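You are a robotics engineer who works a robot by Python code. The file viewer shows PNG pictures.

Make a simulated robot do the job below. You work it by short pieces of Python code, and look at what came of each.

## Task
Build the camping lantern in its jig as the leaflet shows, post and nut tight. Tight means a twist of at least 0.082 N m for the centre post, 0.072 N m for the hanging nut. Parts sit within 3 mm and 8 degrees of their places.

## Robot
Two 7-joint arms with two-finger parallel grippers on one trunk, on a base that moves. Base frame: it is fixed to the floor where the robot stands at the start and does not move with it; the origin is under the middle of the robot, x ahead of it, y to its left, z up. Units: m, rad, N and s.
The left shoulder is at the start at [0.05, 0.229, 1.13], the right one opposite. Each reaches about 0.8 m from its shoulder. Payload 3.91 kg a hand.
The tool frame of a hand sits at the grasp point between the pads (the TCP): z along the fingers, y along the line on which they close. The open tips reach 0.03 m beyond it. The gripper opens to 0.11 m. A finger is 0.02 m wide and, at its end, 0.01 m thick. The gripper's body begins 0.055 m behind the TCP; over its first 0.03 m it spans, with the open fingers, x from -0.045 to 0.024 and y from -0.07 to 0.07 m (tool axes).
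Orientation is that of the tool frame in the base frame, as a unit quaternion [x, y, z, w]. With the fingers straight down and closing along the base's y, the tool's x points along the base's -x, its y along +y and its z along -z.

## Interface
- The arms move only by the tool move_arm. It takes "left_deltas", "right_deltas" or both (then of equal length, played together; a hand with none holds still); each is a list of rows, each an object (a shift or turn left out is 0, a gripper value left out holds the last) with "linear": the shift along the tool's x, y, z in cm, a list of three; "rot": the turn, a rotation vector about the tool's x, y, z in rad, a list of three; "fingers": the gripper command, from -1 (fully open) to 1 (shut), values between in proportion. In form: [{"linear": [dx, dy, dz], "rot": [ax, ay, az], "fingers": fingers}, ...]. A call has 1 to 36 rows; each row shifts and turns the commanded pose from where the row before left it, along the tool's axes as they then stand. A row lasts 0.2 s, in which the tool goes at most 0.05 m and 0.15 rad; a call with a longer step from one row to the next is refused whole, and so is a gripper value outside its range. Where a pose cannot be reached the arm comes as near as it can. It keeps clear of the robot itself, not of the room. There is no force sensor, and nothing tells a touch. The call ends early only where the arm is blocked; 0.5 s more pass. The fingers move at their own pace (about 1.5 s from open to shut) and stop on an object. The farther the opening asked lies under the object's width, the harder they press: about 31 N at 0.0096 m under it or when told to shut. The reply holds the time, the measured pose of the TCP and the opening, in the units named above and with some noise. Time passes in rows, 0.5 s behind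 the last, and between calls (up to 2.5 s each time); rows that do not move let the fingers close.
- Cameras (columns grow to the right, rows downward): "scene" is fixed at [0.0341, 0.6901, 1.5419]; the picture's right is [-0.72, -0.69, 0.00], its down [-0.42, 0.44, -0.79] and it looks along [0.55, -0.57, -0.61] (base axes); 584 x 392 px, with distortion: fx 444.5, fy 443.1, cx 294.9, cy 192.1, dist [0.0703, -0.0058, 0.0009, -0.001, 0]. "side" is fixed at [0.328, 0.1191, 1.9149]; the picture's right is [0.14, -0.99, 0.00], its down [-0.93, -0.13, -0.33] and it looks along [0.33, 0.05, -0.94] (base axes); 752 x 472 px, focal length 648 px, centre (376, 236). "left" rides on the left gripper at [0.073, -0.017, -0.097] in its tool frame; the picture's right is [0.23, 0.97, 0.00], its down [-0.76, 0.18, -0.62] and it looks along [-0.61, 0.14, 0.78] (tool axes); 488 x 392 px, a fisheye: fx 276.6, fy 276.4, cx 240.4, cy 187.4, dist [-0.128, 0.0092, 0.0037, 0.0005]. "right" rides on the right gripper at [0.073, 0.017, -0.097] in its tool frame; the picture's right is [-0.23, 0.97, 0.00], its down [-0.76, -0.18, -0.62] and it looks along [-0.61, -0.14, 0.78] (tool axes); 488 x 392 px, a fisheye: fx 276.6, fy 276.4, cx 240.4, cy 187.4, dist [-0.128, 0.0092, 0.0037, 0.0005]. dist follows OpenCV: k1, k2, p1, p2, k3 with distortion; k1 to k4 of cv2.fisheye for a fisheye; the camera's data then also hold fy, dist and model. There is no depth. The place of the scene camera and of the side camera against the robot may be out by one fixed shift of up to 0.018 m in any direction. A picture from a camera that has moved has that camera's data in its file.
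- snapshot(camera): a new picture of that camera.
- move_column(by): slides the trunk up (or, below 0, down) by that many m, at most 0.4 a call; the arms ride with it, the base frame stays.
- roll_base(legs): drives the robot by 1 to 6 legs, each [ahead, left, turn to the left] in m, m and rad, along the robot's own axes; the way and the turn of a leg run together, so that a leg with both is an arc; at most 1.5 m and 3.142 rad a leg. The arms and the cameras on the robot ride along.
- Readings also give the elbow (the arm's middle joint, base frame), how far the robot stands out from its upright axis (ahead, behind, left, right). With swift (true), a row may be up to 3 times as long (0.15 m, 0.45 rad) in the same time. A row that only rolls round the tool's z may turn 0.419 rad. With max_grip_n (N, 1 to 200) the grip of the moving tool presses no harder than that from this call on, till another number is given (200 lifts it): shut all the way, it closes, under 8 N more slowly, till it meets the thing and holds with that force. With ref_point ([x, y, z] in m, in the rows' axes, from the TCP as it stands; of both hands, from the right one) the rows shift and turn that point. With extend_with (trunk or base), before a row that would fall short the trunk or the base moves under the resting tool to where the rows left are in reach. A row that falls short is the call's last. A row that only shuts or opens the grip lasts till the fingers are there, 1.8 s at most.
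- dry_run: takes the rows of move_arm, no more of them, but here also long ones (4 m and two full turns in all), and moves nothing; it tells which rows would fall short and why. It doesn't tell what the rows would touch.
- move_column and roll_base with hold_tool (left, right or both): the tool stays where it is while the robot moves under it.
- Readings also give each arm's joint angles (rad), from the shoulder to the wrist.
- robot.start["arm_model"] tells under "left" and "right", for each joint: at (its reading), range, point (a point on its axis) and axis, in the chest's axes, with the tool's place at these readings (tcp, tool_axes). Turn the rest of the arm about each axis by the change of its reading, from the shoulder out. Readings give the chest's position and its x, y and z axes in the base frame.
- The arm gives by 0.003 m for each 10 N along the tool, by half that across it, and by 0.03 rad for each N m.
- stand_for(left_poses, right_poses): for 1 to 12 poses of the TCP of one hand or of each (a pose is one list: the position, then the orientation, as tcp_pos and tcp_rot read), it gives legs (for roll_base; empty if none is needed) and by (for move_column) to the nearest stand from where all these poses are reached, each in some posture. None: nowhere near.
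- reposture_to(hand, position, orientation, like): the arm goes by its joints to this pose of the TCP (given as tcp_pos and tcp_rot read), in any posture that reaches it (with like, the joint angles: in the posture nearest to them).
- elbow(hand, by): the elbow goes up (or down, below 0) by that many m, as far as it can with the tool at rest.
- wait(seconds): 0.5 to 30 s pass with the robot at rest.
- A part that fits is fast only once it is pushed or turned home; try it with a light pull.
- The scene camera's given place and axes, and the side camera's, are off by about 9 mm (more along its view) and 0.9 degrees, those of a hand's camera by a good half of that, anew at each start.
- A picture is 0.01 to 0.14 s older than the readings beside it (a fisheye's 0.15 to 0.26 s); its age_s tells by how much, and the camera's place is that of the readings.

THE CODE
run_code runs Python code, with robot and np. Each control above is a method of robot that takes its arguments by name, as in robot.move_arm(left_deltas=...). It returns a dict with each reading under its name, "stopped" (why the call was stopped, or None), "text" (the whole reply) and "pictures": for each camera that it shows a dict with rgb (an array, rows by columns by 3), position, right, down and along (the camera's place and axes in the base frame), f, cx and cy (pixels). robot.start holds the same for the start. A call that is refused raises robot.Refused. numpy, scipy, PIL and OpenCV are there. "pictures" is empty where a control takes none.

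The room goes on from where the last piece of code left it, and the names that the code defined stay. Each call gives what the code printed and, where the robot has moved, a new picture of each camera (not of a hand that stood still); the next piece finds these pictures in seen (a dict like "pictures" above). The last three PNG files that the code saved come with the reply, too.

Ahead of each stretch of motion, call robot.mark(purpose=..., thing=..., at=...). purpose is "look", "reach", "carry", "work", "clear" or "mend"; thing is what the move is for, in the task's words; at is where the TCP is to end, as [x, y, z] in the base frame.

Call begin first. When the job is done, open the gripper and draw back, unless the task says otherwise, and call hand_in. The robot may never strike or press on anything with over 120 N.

Request:
begin()

```text
The code runs in /workdir/runs/start0.
time: 0.0
left_tcp_pos: [0.3191, 0.2678, 1.0451]
left_tcp_rot: [0.001, 1.0, -0.001, 0.0]
left_width: 0.11
left_joint angles: [-0.29, 2.155, 0.513, 2.278, -1.035, 1.333, -2.267]
left_elbow: [0.1173, 0.482, 1.2964]
right_tcp_pos: [0.2925, -0.3348, 1.11]
right_tcp_rot: [0.0, 1.0, 0.0, 0.0]
right_width: 0.11
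right_joint angles: [0.045, 1.902, 0.433, 2.194, -1.016, 1.737, -2.403]
right_elbow: [0.0621, -0.5183, 1.2378]
trunk travel left (down, up): [-0.35, 0.153]
robot x, y, heading: [0.002, 0.0011, -0.002]
stands out: [0.367, 0.295, 0.555, 0.591]
chest position: [0.0002, -0.0001, 1.1305]
chest axes: [[1.0, 0.0, 0.0], [0.0, 1.0, 0.0], [0.0, 0.0, 1.0]]
at 0 s; pictures: scene, right, left, side
```

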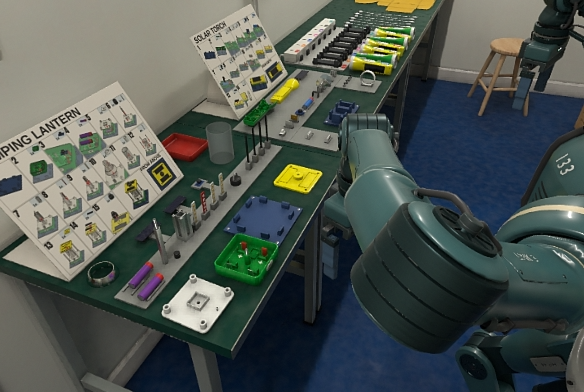

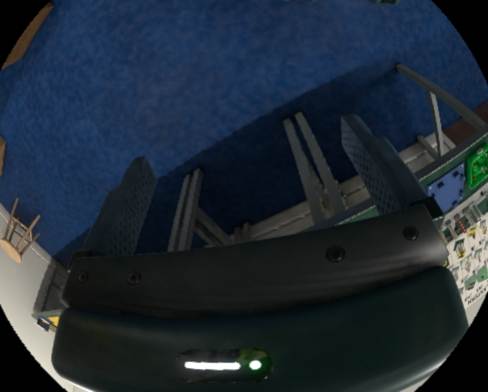

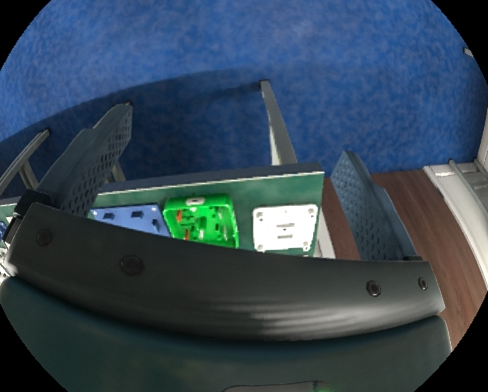

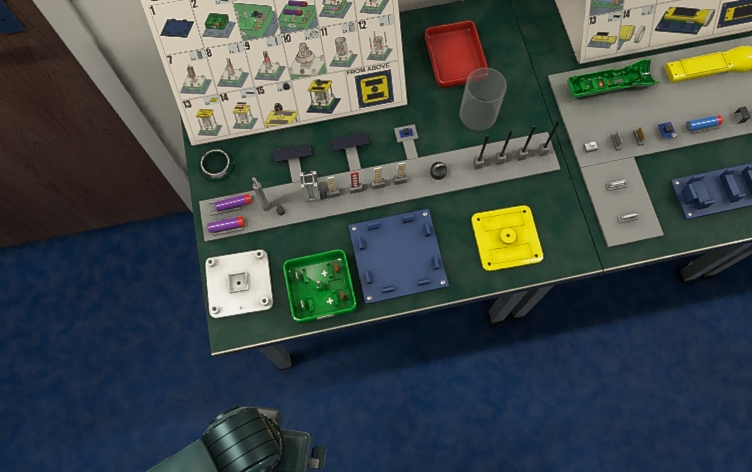

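```python
import numpy as np, cv2, json
from PIL import Image
print(robot.start.keys())
for k,v in robot.start.items():
    if k not in('pictures',): print(k, v)
for c,p in robot.start['pictures'].items():
    print(c,{k:v for k,v in p.items() if k!='rgb'})
def crop(rgb,x0,y0,x1,y1,s,name):
    im=Image.fromarray(rgb[y0:y1,x0:x1]).resize(((x1-x0)*s,(y1-y0)*s),Image.BICUBIC)
    im.save(name)
P=robot.start['pictures']
crop(P['side']['rgb'],130,0,430,160,5,'a.png')
crop(P['side']['rgb'],180,100,580,350,4,'b.png')
crop(P['scene']['rgb'],0,70,200,290,6,'c.png')
```

```text
dict_keys(['stopped', 'text', 'time', 'left_tcp_pos', 'left_tcp_rot', 'left_width', 'left_joint angles', 'left_elbow', 'right_tcp_pos', 'right_tcp_rot', 'right_width', 'right_joint angles', 'right_elbow', 'trunk travel left (down, up)', 'robot x, y, heading', 'stands out', 'chest position', 'chest axes', 'pictures', 'arm_model'])
stopped None
text time: 0.0
left_tcp_pos: [0.3191, 0.2678, 1.0451]
left_tcp_rot: [0.001, 1.0, -0.001, 0.0]
left_width: 0.11
left_joint angles: [-0.29, 2.155, 0.513, 2.278, -1.035, 1.333, -2.267]
left_elbow: [0.1173, 0.482, 1.2964]
right_tcp_pos: [0.2925, -0.3348, 1.11]
right_tcp_rot: [0.0, 1.0, 0.0, 0.0]
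right_width: 0.11
right_joint angles: [0.045, 1.902, 0.433, 2.194, -1.016, 1.737, -2.403]
right_elbow: [0.0621, -0.5183, 1.2378]
trunk travel left (down, up): [-0.35, 0.153]
robot x, y, heading: [0.002, 0.0011, -0.002]
stands out: [0.367, 0.295, 0.555, 0.591]
chest position: [0.0002, -0.0001, 1.1305]
chest axes: [[1.0, 0.0, 0.0], [0.0, 1.0, 0.0], [0.0, 0.0, 1.0]]
time 0.0
left_tcp_pos [0.3191, 0.2678, 1.0451]
left_tcp_rot [0.001, 1.0, -0.001, 0.0]
left_width 0.11
left_joint angles [-0.29, 2.155, 0.513, 2.278, -1.035, 1.333, -2.267]
left_elbow [0.1173, 0.482, 1.2964]
right_tcp_pos [0.2925, -0.3348, 1.11]
right_tcp_rot [0.0, 1.0, 0.0, 0.0]
right_width 0.11
right_joint angles [0.045, 1.902, 0.433, 2.194, -1.016, 1.737, -2.403]
right_elbow [0.0621, -0.5183, 1.2378]
trunk travel left (down, up) [-0.35, 0.153]
robot x, y, heading [0.002, 0.0011, -0.002]
stands out [0.367, 0.295, 0.555, 0.591]
chest position [0.0002, -0.0001, 1.1305]
chest axes [[1.0, 0.0, 0.0], [0.0, 1.0, 0.0], [0.0, 0.0, 1.0]]
arm_model {'left': {'at': [-0.29025, 2.15461, 0.51313, 2.27696, -1.03568, 1.33291, -2.26683], 'range': [[-1.15192, 2.96706], [-0.40143, 2.56563], [-2.56563, 2.56563], [0.03491, 2.51327], [-2.86234, 2.86234], [-2.00713, 2.00713], [-3.00197, 3.00197]], 'point': [[0.05, 0.1646, 0.0], [0.05, 0.229, 0.0], [0.0647, 0.3066, 0.0491], [0.1179, 0.4822, 0.1666], [0.1924, 0.4197, 0.1541], [0.3193, 0.2672, 0.1064], [0.3193, 0.2671, 0.0514]], 'axis': [[0.0, -1.0, 0.0], [0.9582, 0.0, -0.2861], [-0.1577, -0.8343, -0.5282], [0.2624, 0.4803, -0.837], [-0.622, 0.7473, 0.2338], [0.7684, 0.64, -0.0012], [-0.0003, 0.0022, 1.0]], 'slides': [False, False, False, False, False, False, False], 'tcp': [0.3194, 0.2668, -0.0836], 'tool_axes': [[-1.0, 0.0016, -0.0003], [0.0016, 1.0, -0.0022], [0.0003, -0.0022, -1.0]]},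 'right': {'at': [0.04538, 1.90206, 0.43267, 2.19458, -1.01648, 1.73643, -2.40402], 'range': [[-1.15192, 2.96706], [-0.40143, 2.56563], [-2.56563, 2.56563], [0.03491, 2.51327], [-2.86234, 2.86234], [-2.00713, 2.00713], [-3.00197, 3.00197]], 'point': [[0.05, -0.1646, 0.0], [0.05, -0.229, 0.0], [0.0486, -0.3169, 0.0302], [0.0632, -0.5194, 0.1095], [0.1434, -0.4695, 0.1357], [0.2924, -0.3343, 0.1694], [0.2924, -0.3343, 0.1144]], 'axis': [[0.0, -1.0, 0.0], [-0.999, 0.0, -0.0454], [-0.0148, -0.9456, 0.3249], [-0.4579, 0.2953, 0.8385], [0.7302, 0.663, 0.1653], [-0.6722, 0.7403, 0.0], [0.0003, 0.0003, -1.0]], 'slides': [False, False, False, False, False, False, False], 'tcp': [0.2924, -0.3342, -0.0206], 'tool_axes': [[-1.0, 0.0004, -0.0003], [0.0004, 1.0, 0.0003], [0.0003, 0.0003, -1.0]]}}
scene {'position': array([0.0341, 0.6901, 1.5419]), 'right': array([-0.7216, -0.6923,  0.    ]), 'down': array([-0.4205,  0.4383, -0.7944]), 'along': array([ 0.55  , -0.5732, -0.6074]), 'f': 444.5, 'cx': 294.9, 'cy': 192.1, 'fy': 443.1, 'dist': array([ 0.0703, -0.0058,  0.0009, -0.001 ,  0.    ]), 'model': 'radial', 'age_s': 0.077}
right {'position': array([ 0.2188, -0.3184,  1.2061]), 'right': array([2.282e-01, 9.737e-01, 5.000e-04]), 'down': array([ 0.7605, -0.1785,  0.6244]), 'along': array([ 0.6079, -0.1421, -0.7811]), 'f': 276.6, 'cx': 240.4, 'cy': 187.4, 'fy': 276.4, 'dist': array([-0.128 ,  0.0092,  0.0037,  0.0005]), 'model': 'fisheye', 'age_s': 0.223}
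left {'position': array([0.247 , 0.2505, 1.1435]), 'right': array([-0.2254,  0.9743, -0.0038]), 'down': array([0.7614, 0.1786, 0.6233]), 'along': array([ 0.6079,  0.1375, -0.7821]), 'f': 276.6, 'cx': 240.4, 'cy': 187.4, 'fy': 276.4, 'dist': array([-0.128 ,  0.0092,  0.0037,  0.0005]), 'model': 'fisheye', 'age_s': 0.17}
side {'position': array([0.328 , 0.1191, 1.9149]), 'right': array([ 0.1427, -0.9898,  0.    ]), 'down': array([-0.9345, -0.1347, -0.3294]), 'along': array([ 0.3261,  0.047 , -0.9442]), 'f': 648.4, 'cx': 376.0, 'cy': 236.0, 'age_s': 0.078}
at 0 s; pictures: a.png, b.png, c.png
```

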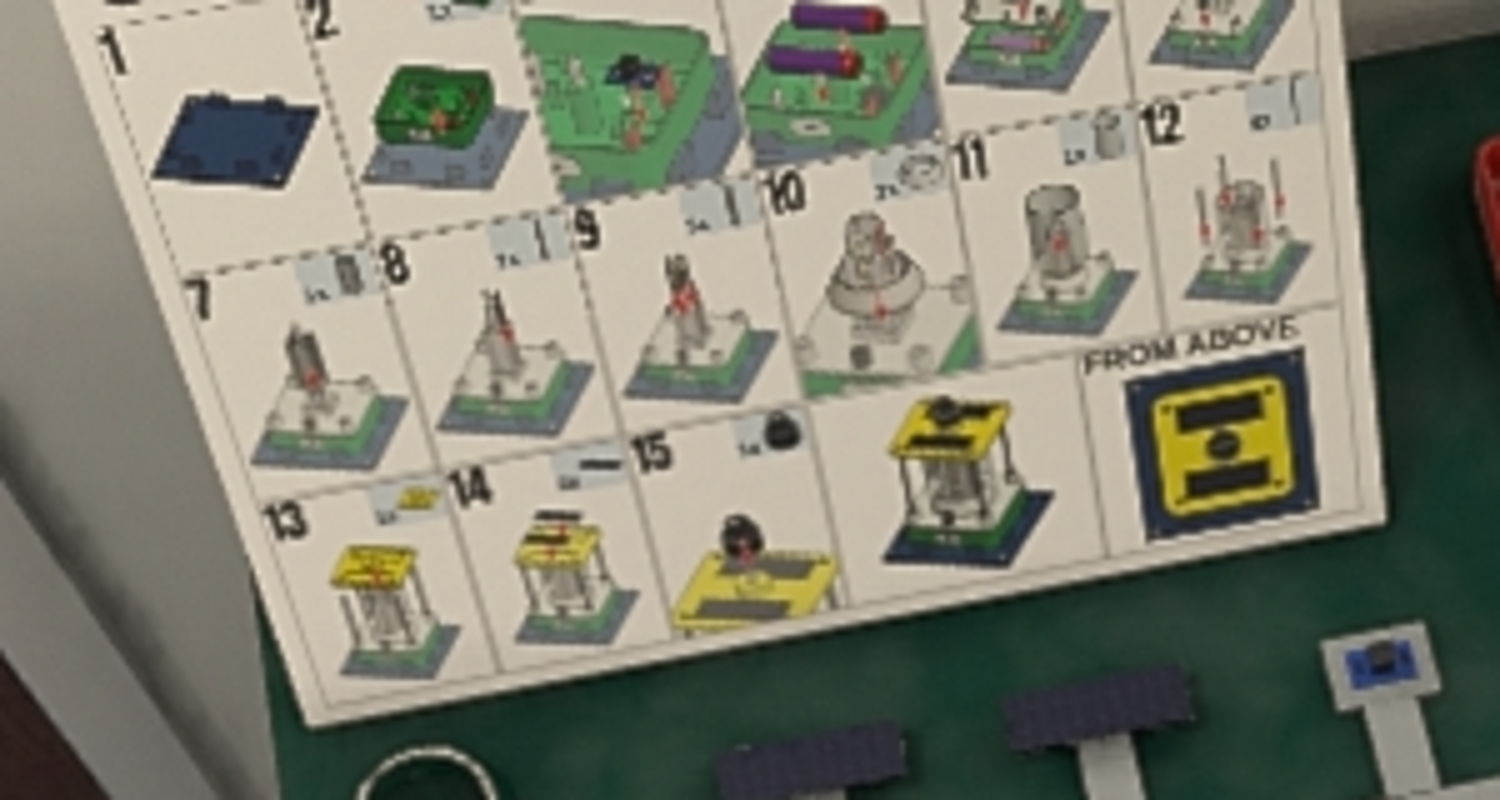

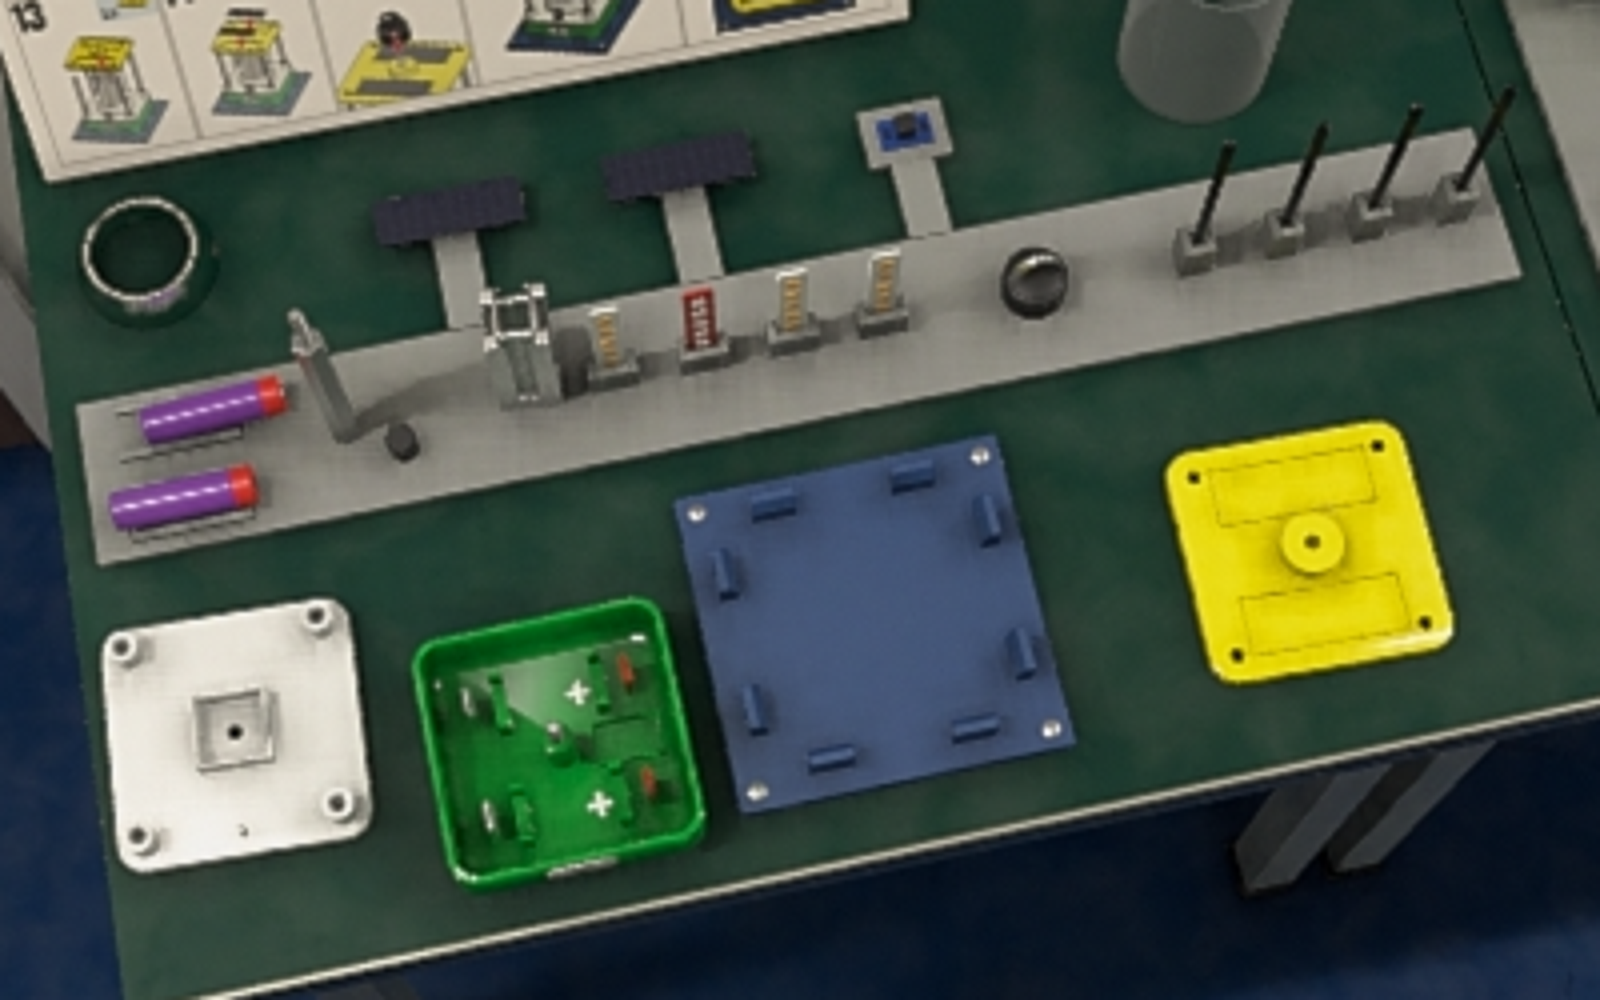

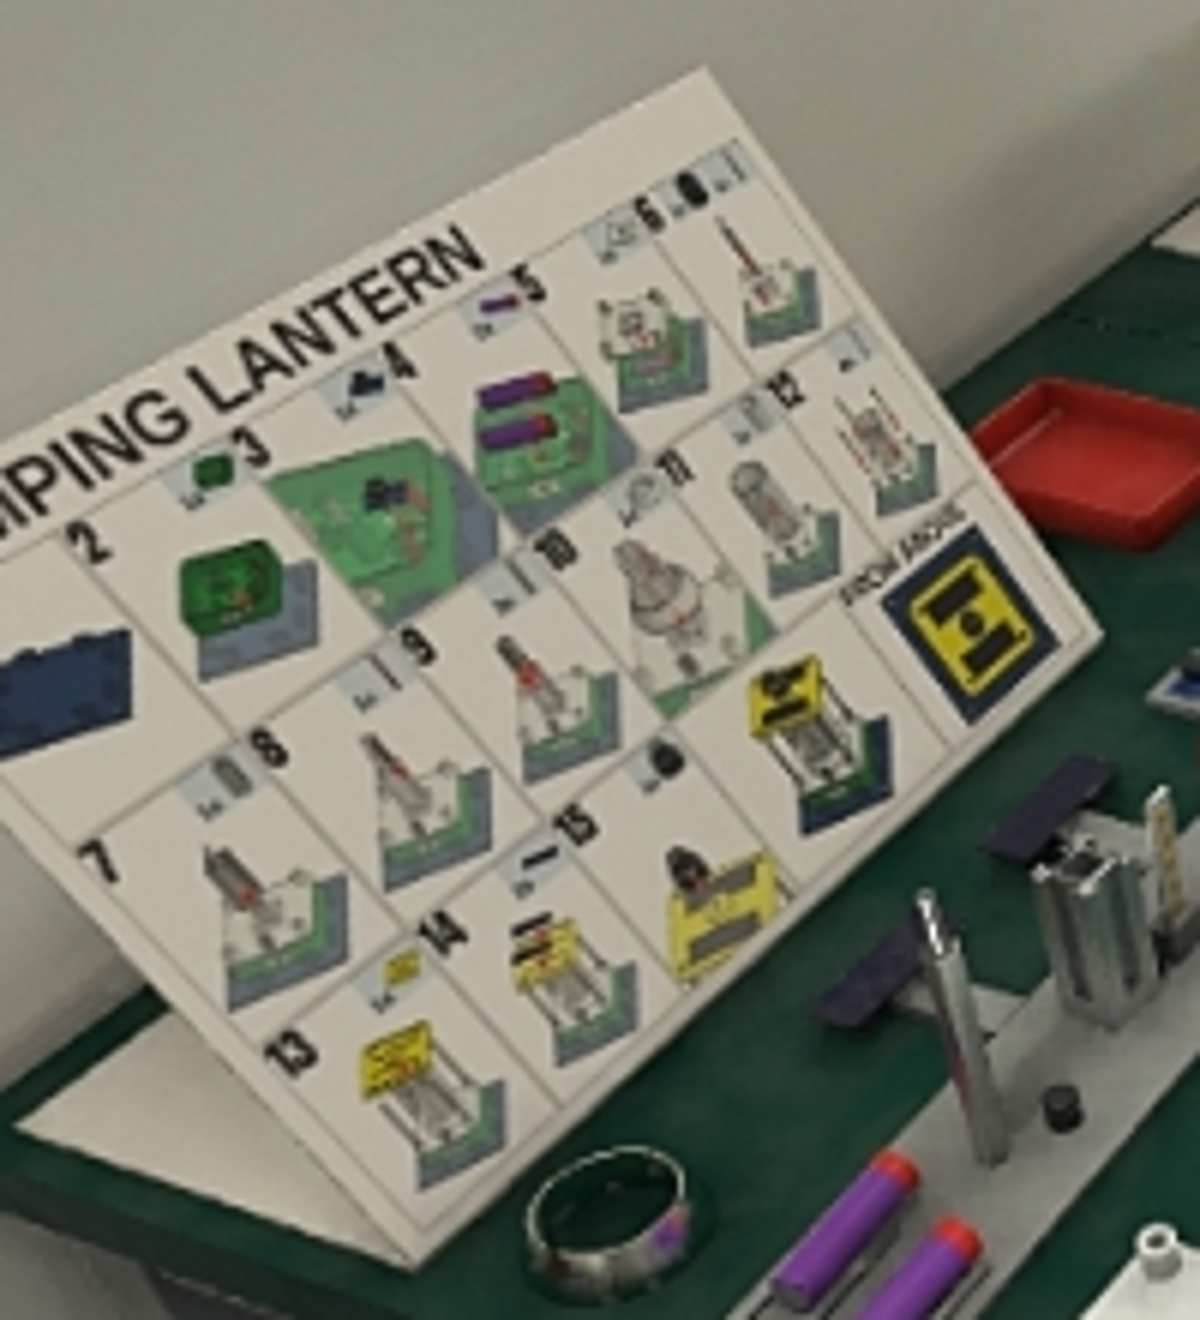

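```python
import time
from scipy.spatial.transform import Rotation as R
from scipy.optimize import least_squares
t0=time.time()
def snap(c):
    r=robot.snapshot(camera=c)
    return r['pictures'][c]
def avg(c,n=8):
    ps=[snap(c) for i in range(n)]
    p=dict(ps[-1]); p['rgb']=np.mean([q['rgb'].astype(np.float32) for q in ps],0)
    for k in ('position','right','down','along'):
        p[k]=np.mean([q[k] for q in ps],0)
    return p
def crop(rgb,x0,y0,x1,y1,s,name=None,gamma=1.0,sharp=0):
    a=np.clip(np.asarray(rgb,np.float32)[y0:y1,x0:x1],0,255)
    a=cv2.resize(a,None,fx=s,fy=s,interpolation=cv2.INTER_LANCZOS4)
    if sharp:
        a=a+sharp*(a-cv2.GaussianBlur(a,(0,0),s*0.9))
    a=255*(np.clip(a,0,255)/255)**gamma
    a=a.astype(np.uint8)
    if name: Image.fromarray(a).save(name)
    return a
S0=avg('side',16); C0=avg('scene',16)
print(time.time()-t0)
r=robot.snapshot(camera='side'); print(r.keys(), r['text'])
crop(S0['rgb'],130,0,430,160,6,'a.png',sharp=1)
crop(S0['rgb'],180,100,580,350,4,'b.png',sharp=1)
crop(C0['rgb'],0,70,200,290,7,'c.png',sharp=1)
```

```text
18.091700315475464
dict_keys(['stopped', 'text', 'taken', 'pictures']) taken
at 0 s; pictures: a.png, b.png, c.png
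```

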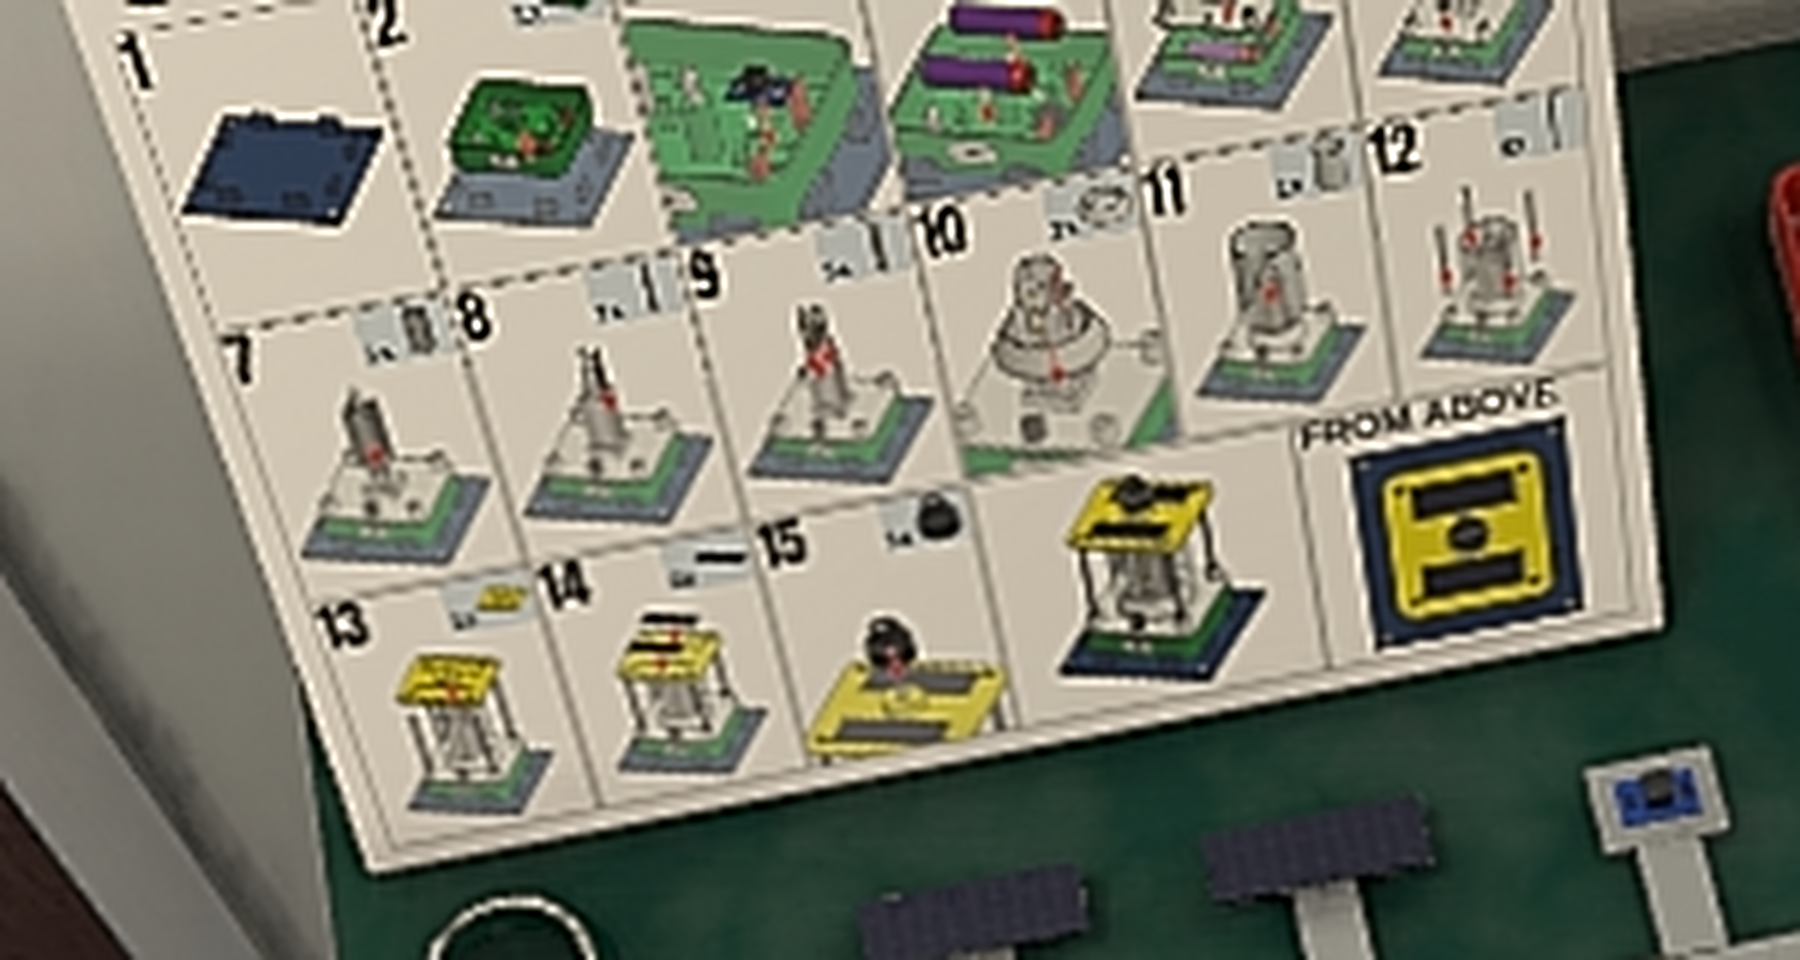

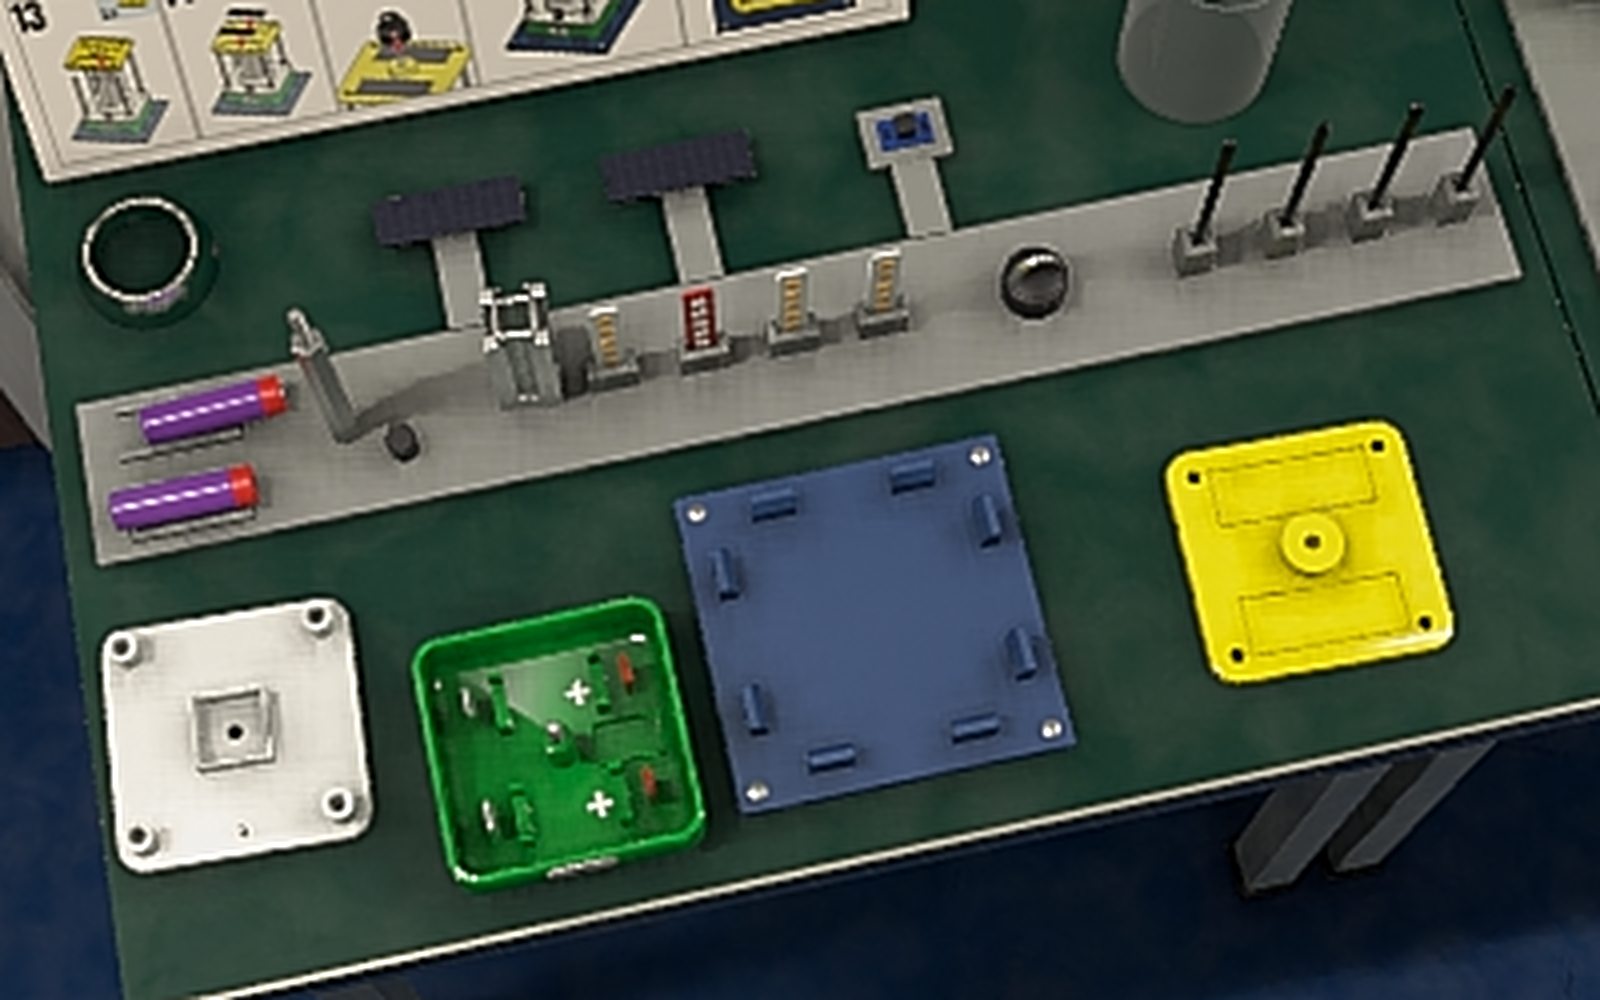

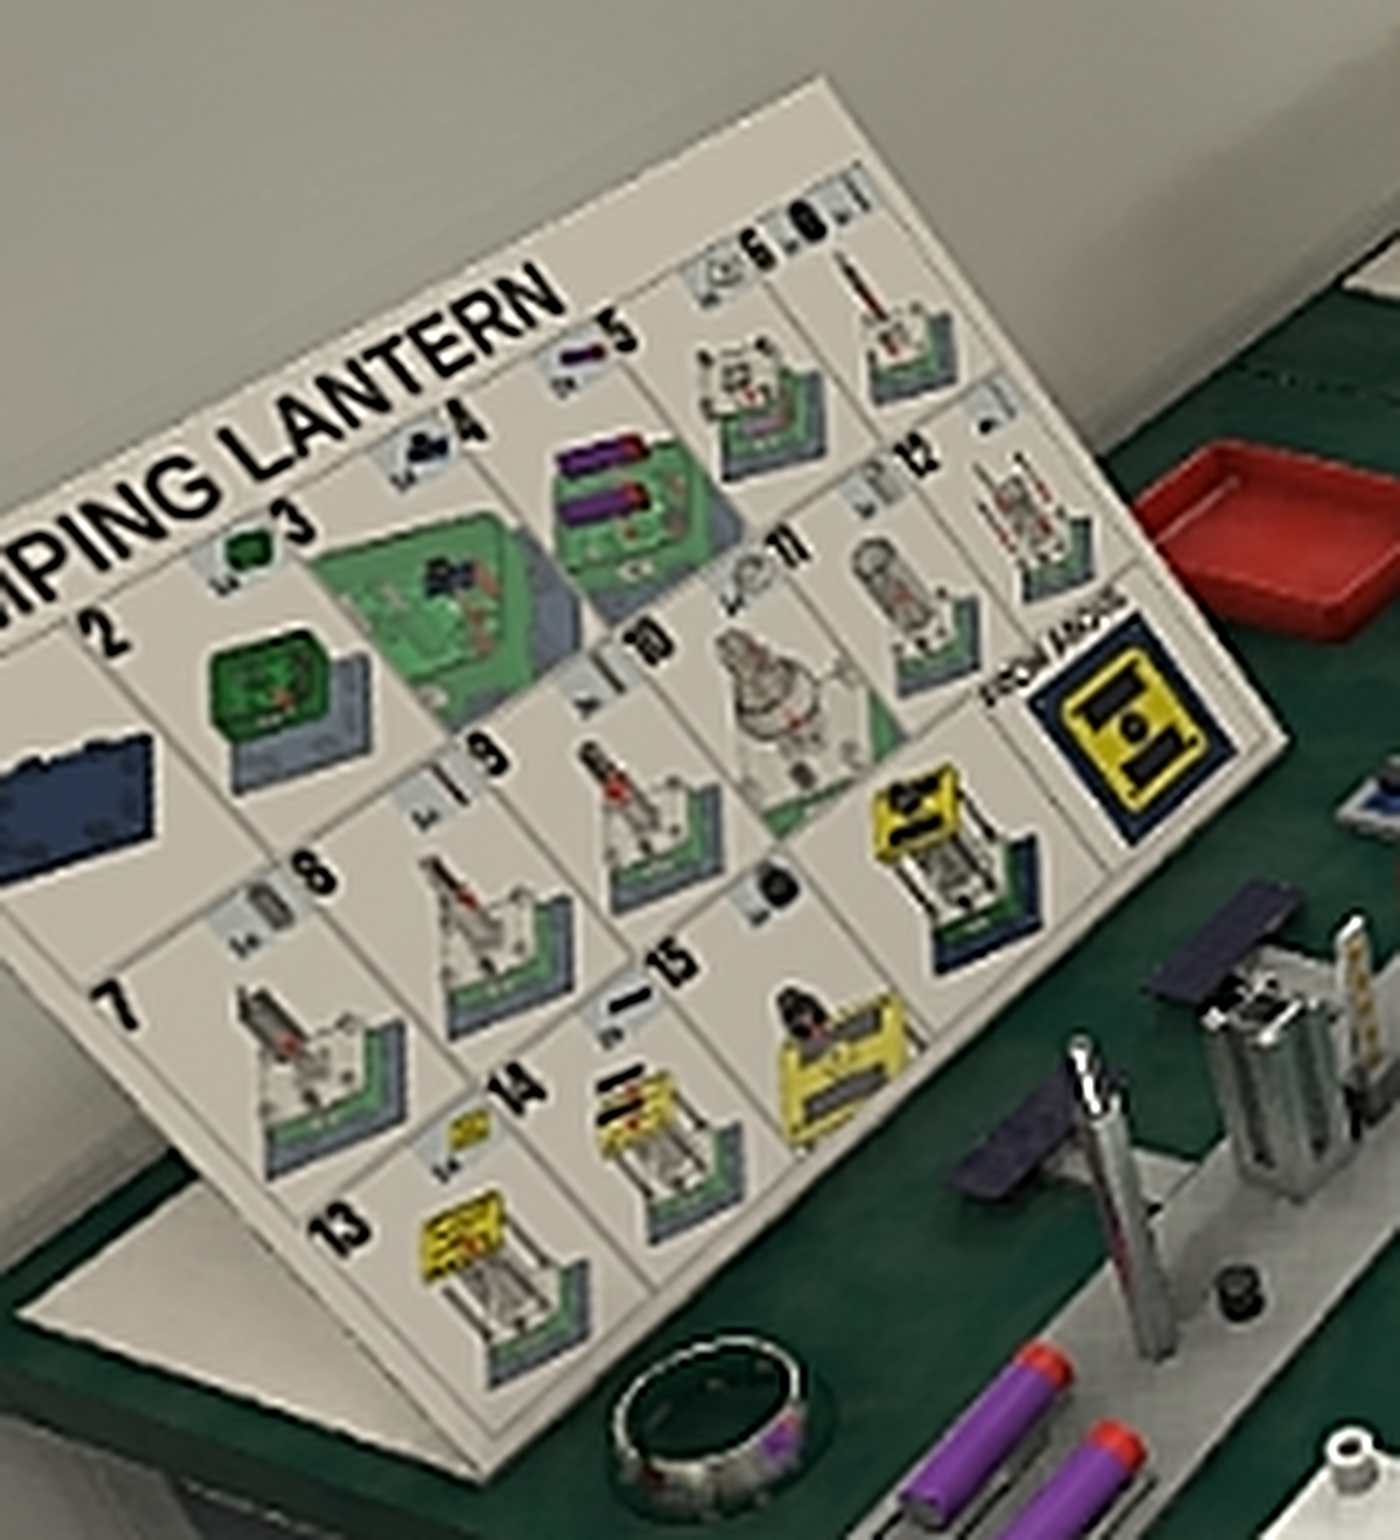

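```python
def camR(p): 
    M=np.array([p['right'],p['down'],p['along']],float)
    u,s,vt=np.linalg.svd(M); return u@vt
def Kof(p): return np.array([[p['f'],0,p['cx']],[0,p.get('fy',p['f']),p['cy']],[0,0,1.]])
def proj(p,X):
    X=np.atleast_2d(np.asarray(X,float)); Xc=(X-p['position'])@camR(p).T
    m=p.get('model'); fx=p['f']; fy=p.get('fy',fx)
    if m=='fisheye':
        r=np.hypot(Xc[:,0],Xc[:,1]); th=np.arctan2(r,Xc[:,2]); k=p['dist']
        td=th*(1+k[0]*th**2+k[1]*th**4+k[2]*th**6+k[3]*th**8); s=td/np.maximum(r,1e-12)
        x=Xc[:,0]*s;y=Xc[:,1]*s
    else:
        x=Xc[:,0]/Xc[:,2];y=Xc[:,1]/Xc[:,2]
        if m=='radial':
            k1,k2,p1,p2,k3=p['dist']; r2=x*x+y*y; f=1+k1*r2+k2*r2**2+k3*r2**3
            x,y=x*f+2*p1*x*y+p2*(r2+2*x*x), y*f+p1*(r2+2*y*y)+2*p2*x*y
    return np.c_[fx*x+p['cx'],fy*y+p['cy']]
def ray(p,uv):
    uv=np.atleast_2d(np.asarray(uv,float)); m=p.get('model'); fx=p['f']; fy=p.get('fy',fx)
    x=(uv[:,0]-p['cx'])/fx; y=(uv[:,1]-p['cy'])/fy
    if m=='fisheye':
        td=np.hypot(x,y); th=td.copy(); k=p['dist']
        for i in range(30):
            f=th*(1+k[0]*th**2+k[1]*th**4+k[2]*th**6+k[3]*th**8)-td
            df=1+3*k[0]*th**2+5*k[1]*th**4+7*k[2]*th**6+9*k[3]*th**8
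            th=th-f/df
        s=np.sin(th)/np.maximum(td,1e-12); d=np.c_[x*s,y*s,np.cos(th)]
    else:
        if m=='radial':
            q=cv2.undistortPoints(uv.reshape(-1,1,2),Kof(p),np.array(p['dist'])).reshape(-1,2); x,y=q[:,0],q[:,1]
        d=np.c_[x,y,np.ones_like(x)]; d/=np.linalg.norm(d,axis=1)[:,None]
    return d@camR(p)
def onz(p,uv,z):
    d=ray(p,uv); t=(z-p['position'][2])/d[:,2]; return p['position']+d*t[:,None]
def tri(obs):
    A=np.zeros((3,3));b=np.zeros(3)
    for p,uv in obs:
        d=ray(p,uv)[0]; M=np.eye(3)-np.outer(d,d); A+=M; b+=M@p['position']
    X=np.linalg.solve(A,b)
    return X,[np.round(proj(p,X)[0]-uv,1) for p,uv in obs]
def gridcrop(rgb,x0,y0,x1,y1,s,name,step=10,gamma=1.0,sharp=0.5,pts=None):
    a=crop(rgb,x0,y0,x1,y1,s,None,gamma,sharp).copy()
    for x in range((x0//step+1)*step,x1,step):
        X=int((x-x0+.5)*s); cv2.line(a,(X,0),(X,10),(255,255,0),1); cv2.putText(a,str(x),(X-14,22),0,0.42,(255,255,0),1)
        for y in range((y0//step+1)*step,y1,step):
            cv2.circle(a,(X,int((y-y0+.5)*s)),1,(0,255,255),-1)
    for y in range((y0//step+1)*step,y1,step):
        Y=int((y-y0+.5)*s); cv2.line(a,(0,Y),(10,Y),(255,255,0),1); cv2.putText(a,str(y),(12,Y+4),0,0.42,(255,255,0),1)
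    if pts is not None:
        for q in pts: cv2.drawMarker(a,(int((q[0]-x0+.5)*s),int((q[1]-y0+.5)*s)),(255,0,255),cv2.MARKER_CROSS,9,1)
    Image.fromarray(a).save(name)
np.set_printoptions(precision=4,suppress=True,linewidth=150)
gridcrop(C0['rgb'],80,200,290,345,8,'a.png')
gridcrop(C0['rgb'],160,100,340,250,9,'b.png')
```

```text
at 0 s; pictures: a.png, b.png
```

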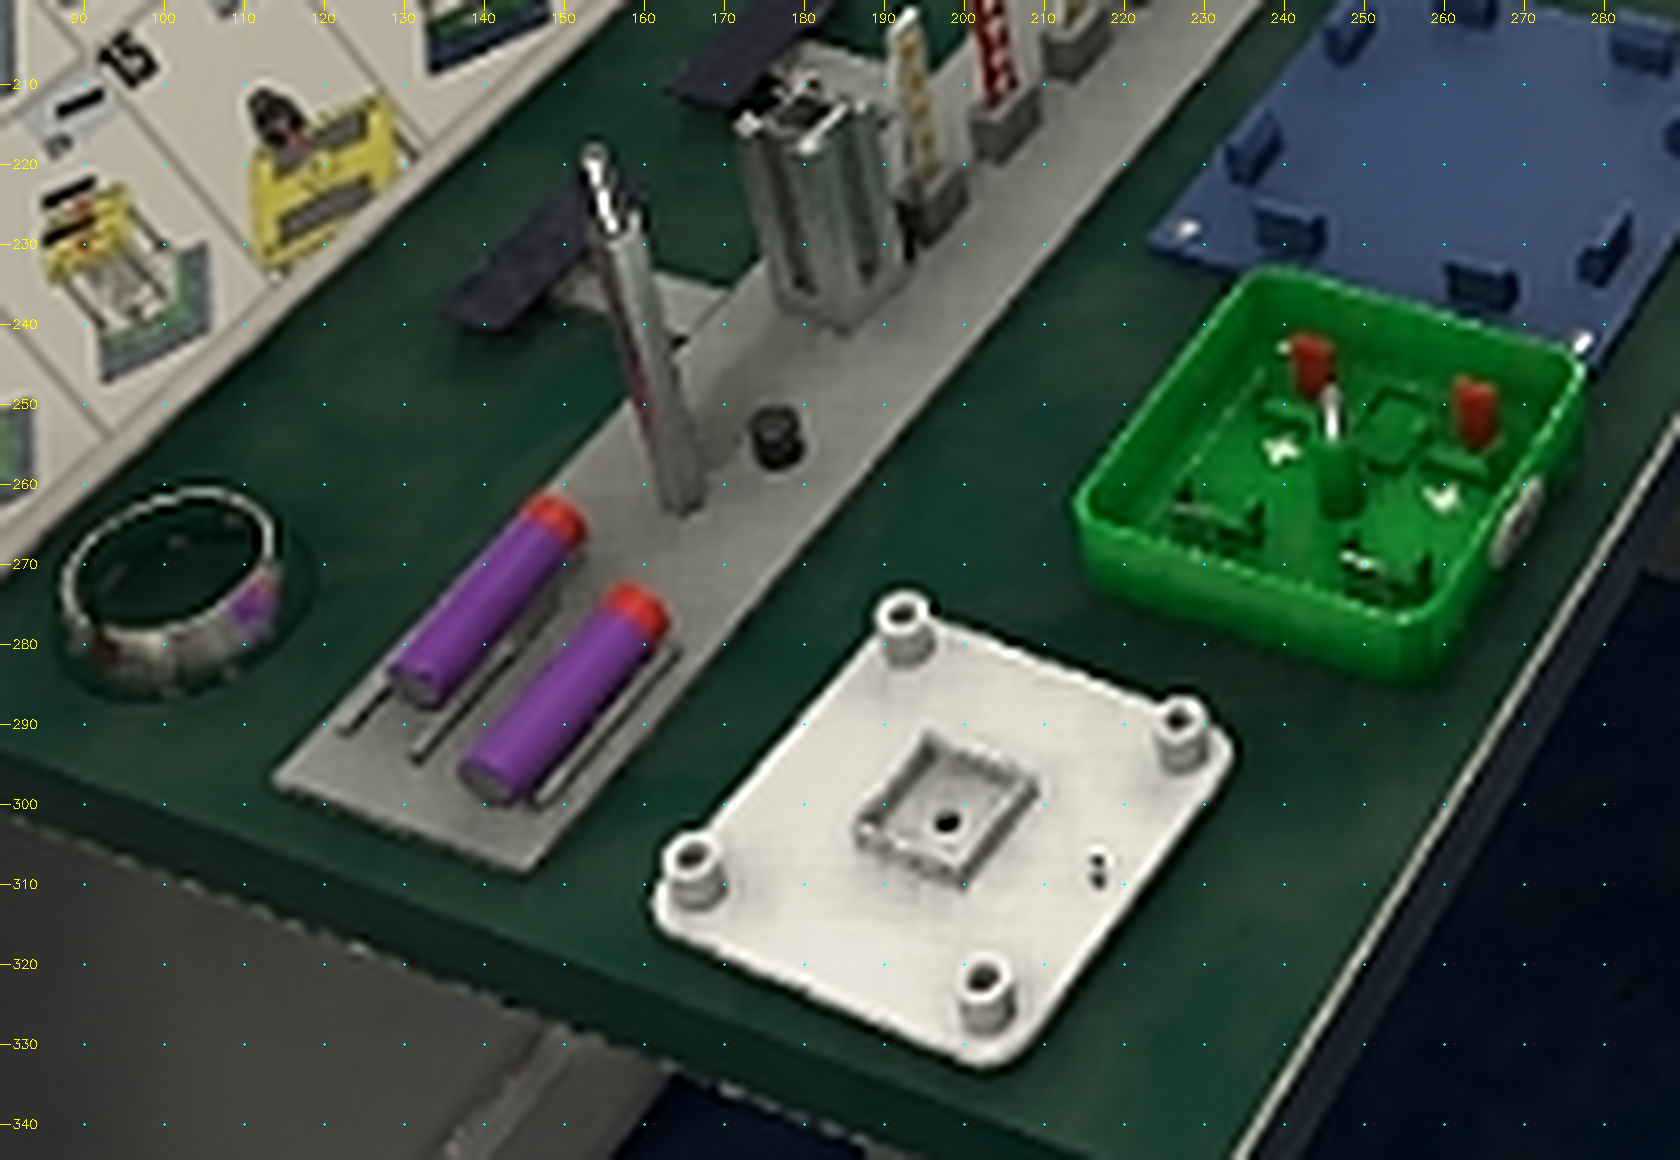

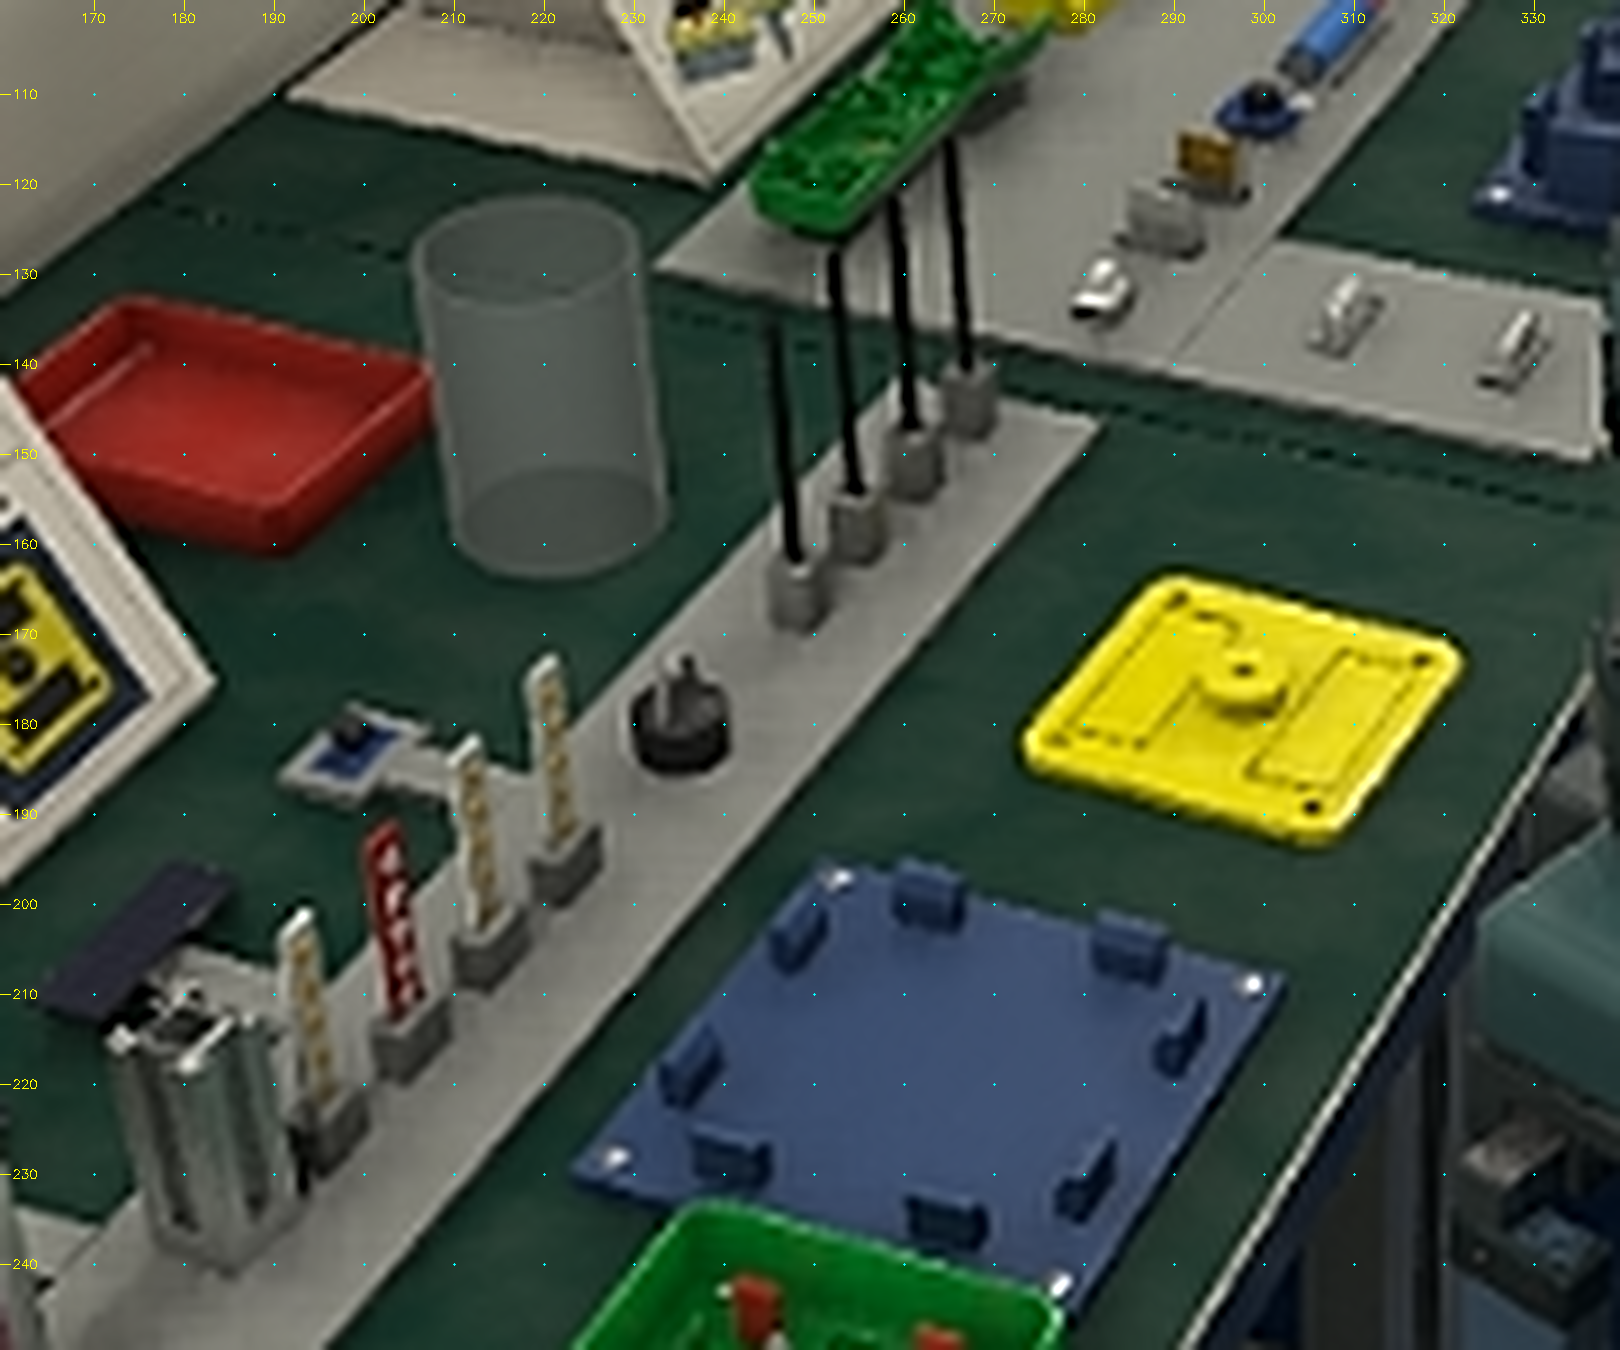

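```python
gridcrop(S0['rgb'],190,130,370,330,8,'a.png')
gridcrop(S0['rgb'],340,60,570,310,6,'b.png')
```

```text
at 0 s; pictures: a.png, b.png
```

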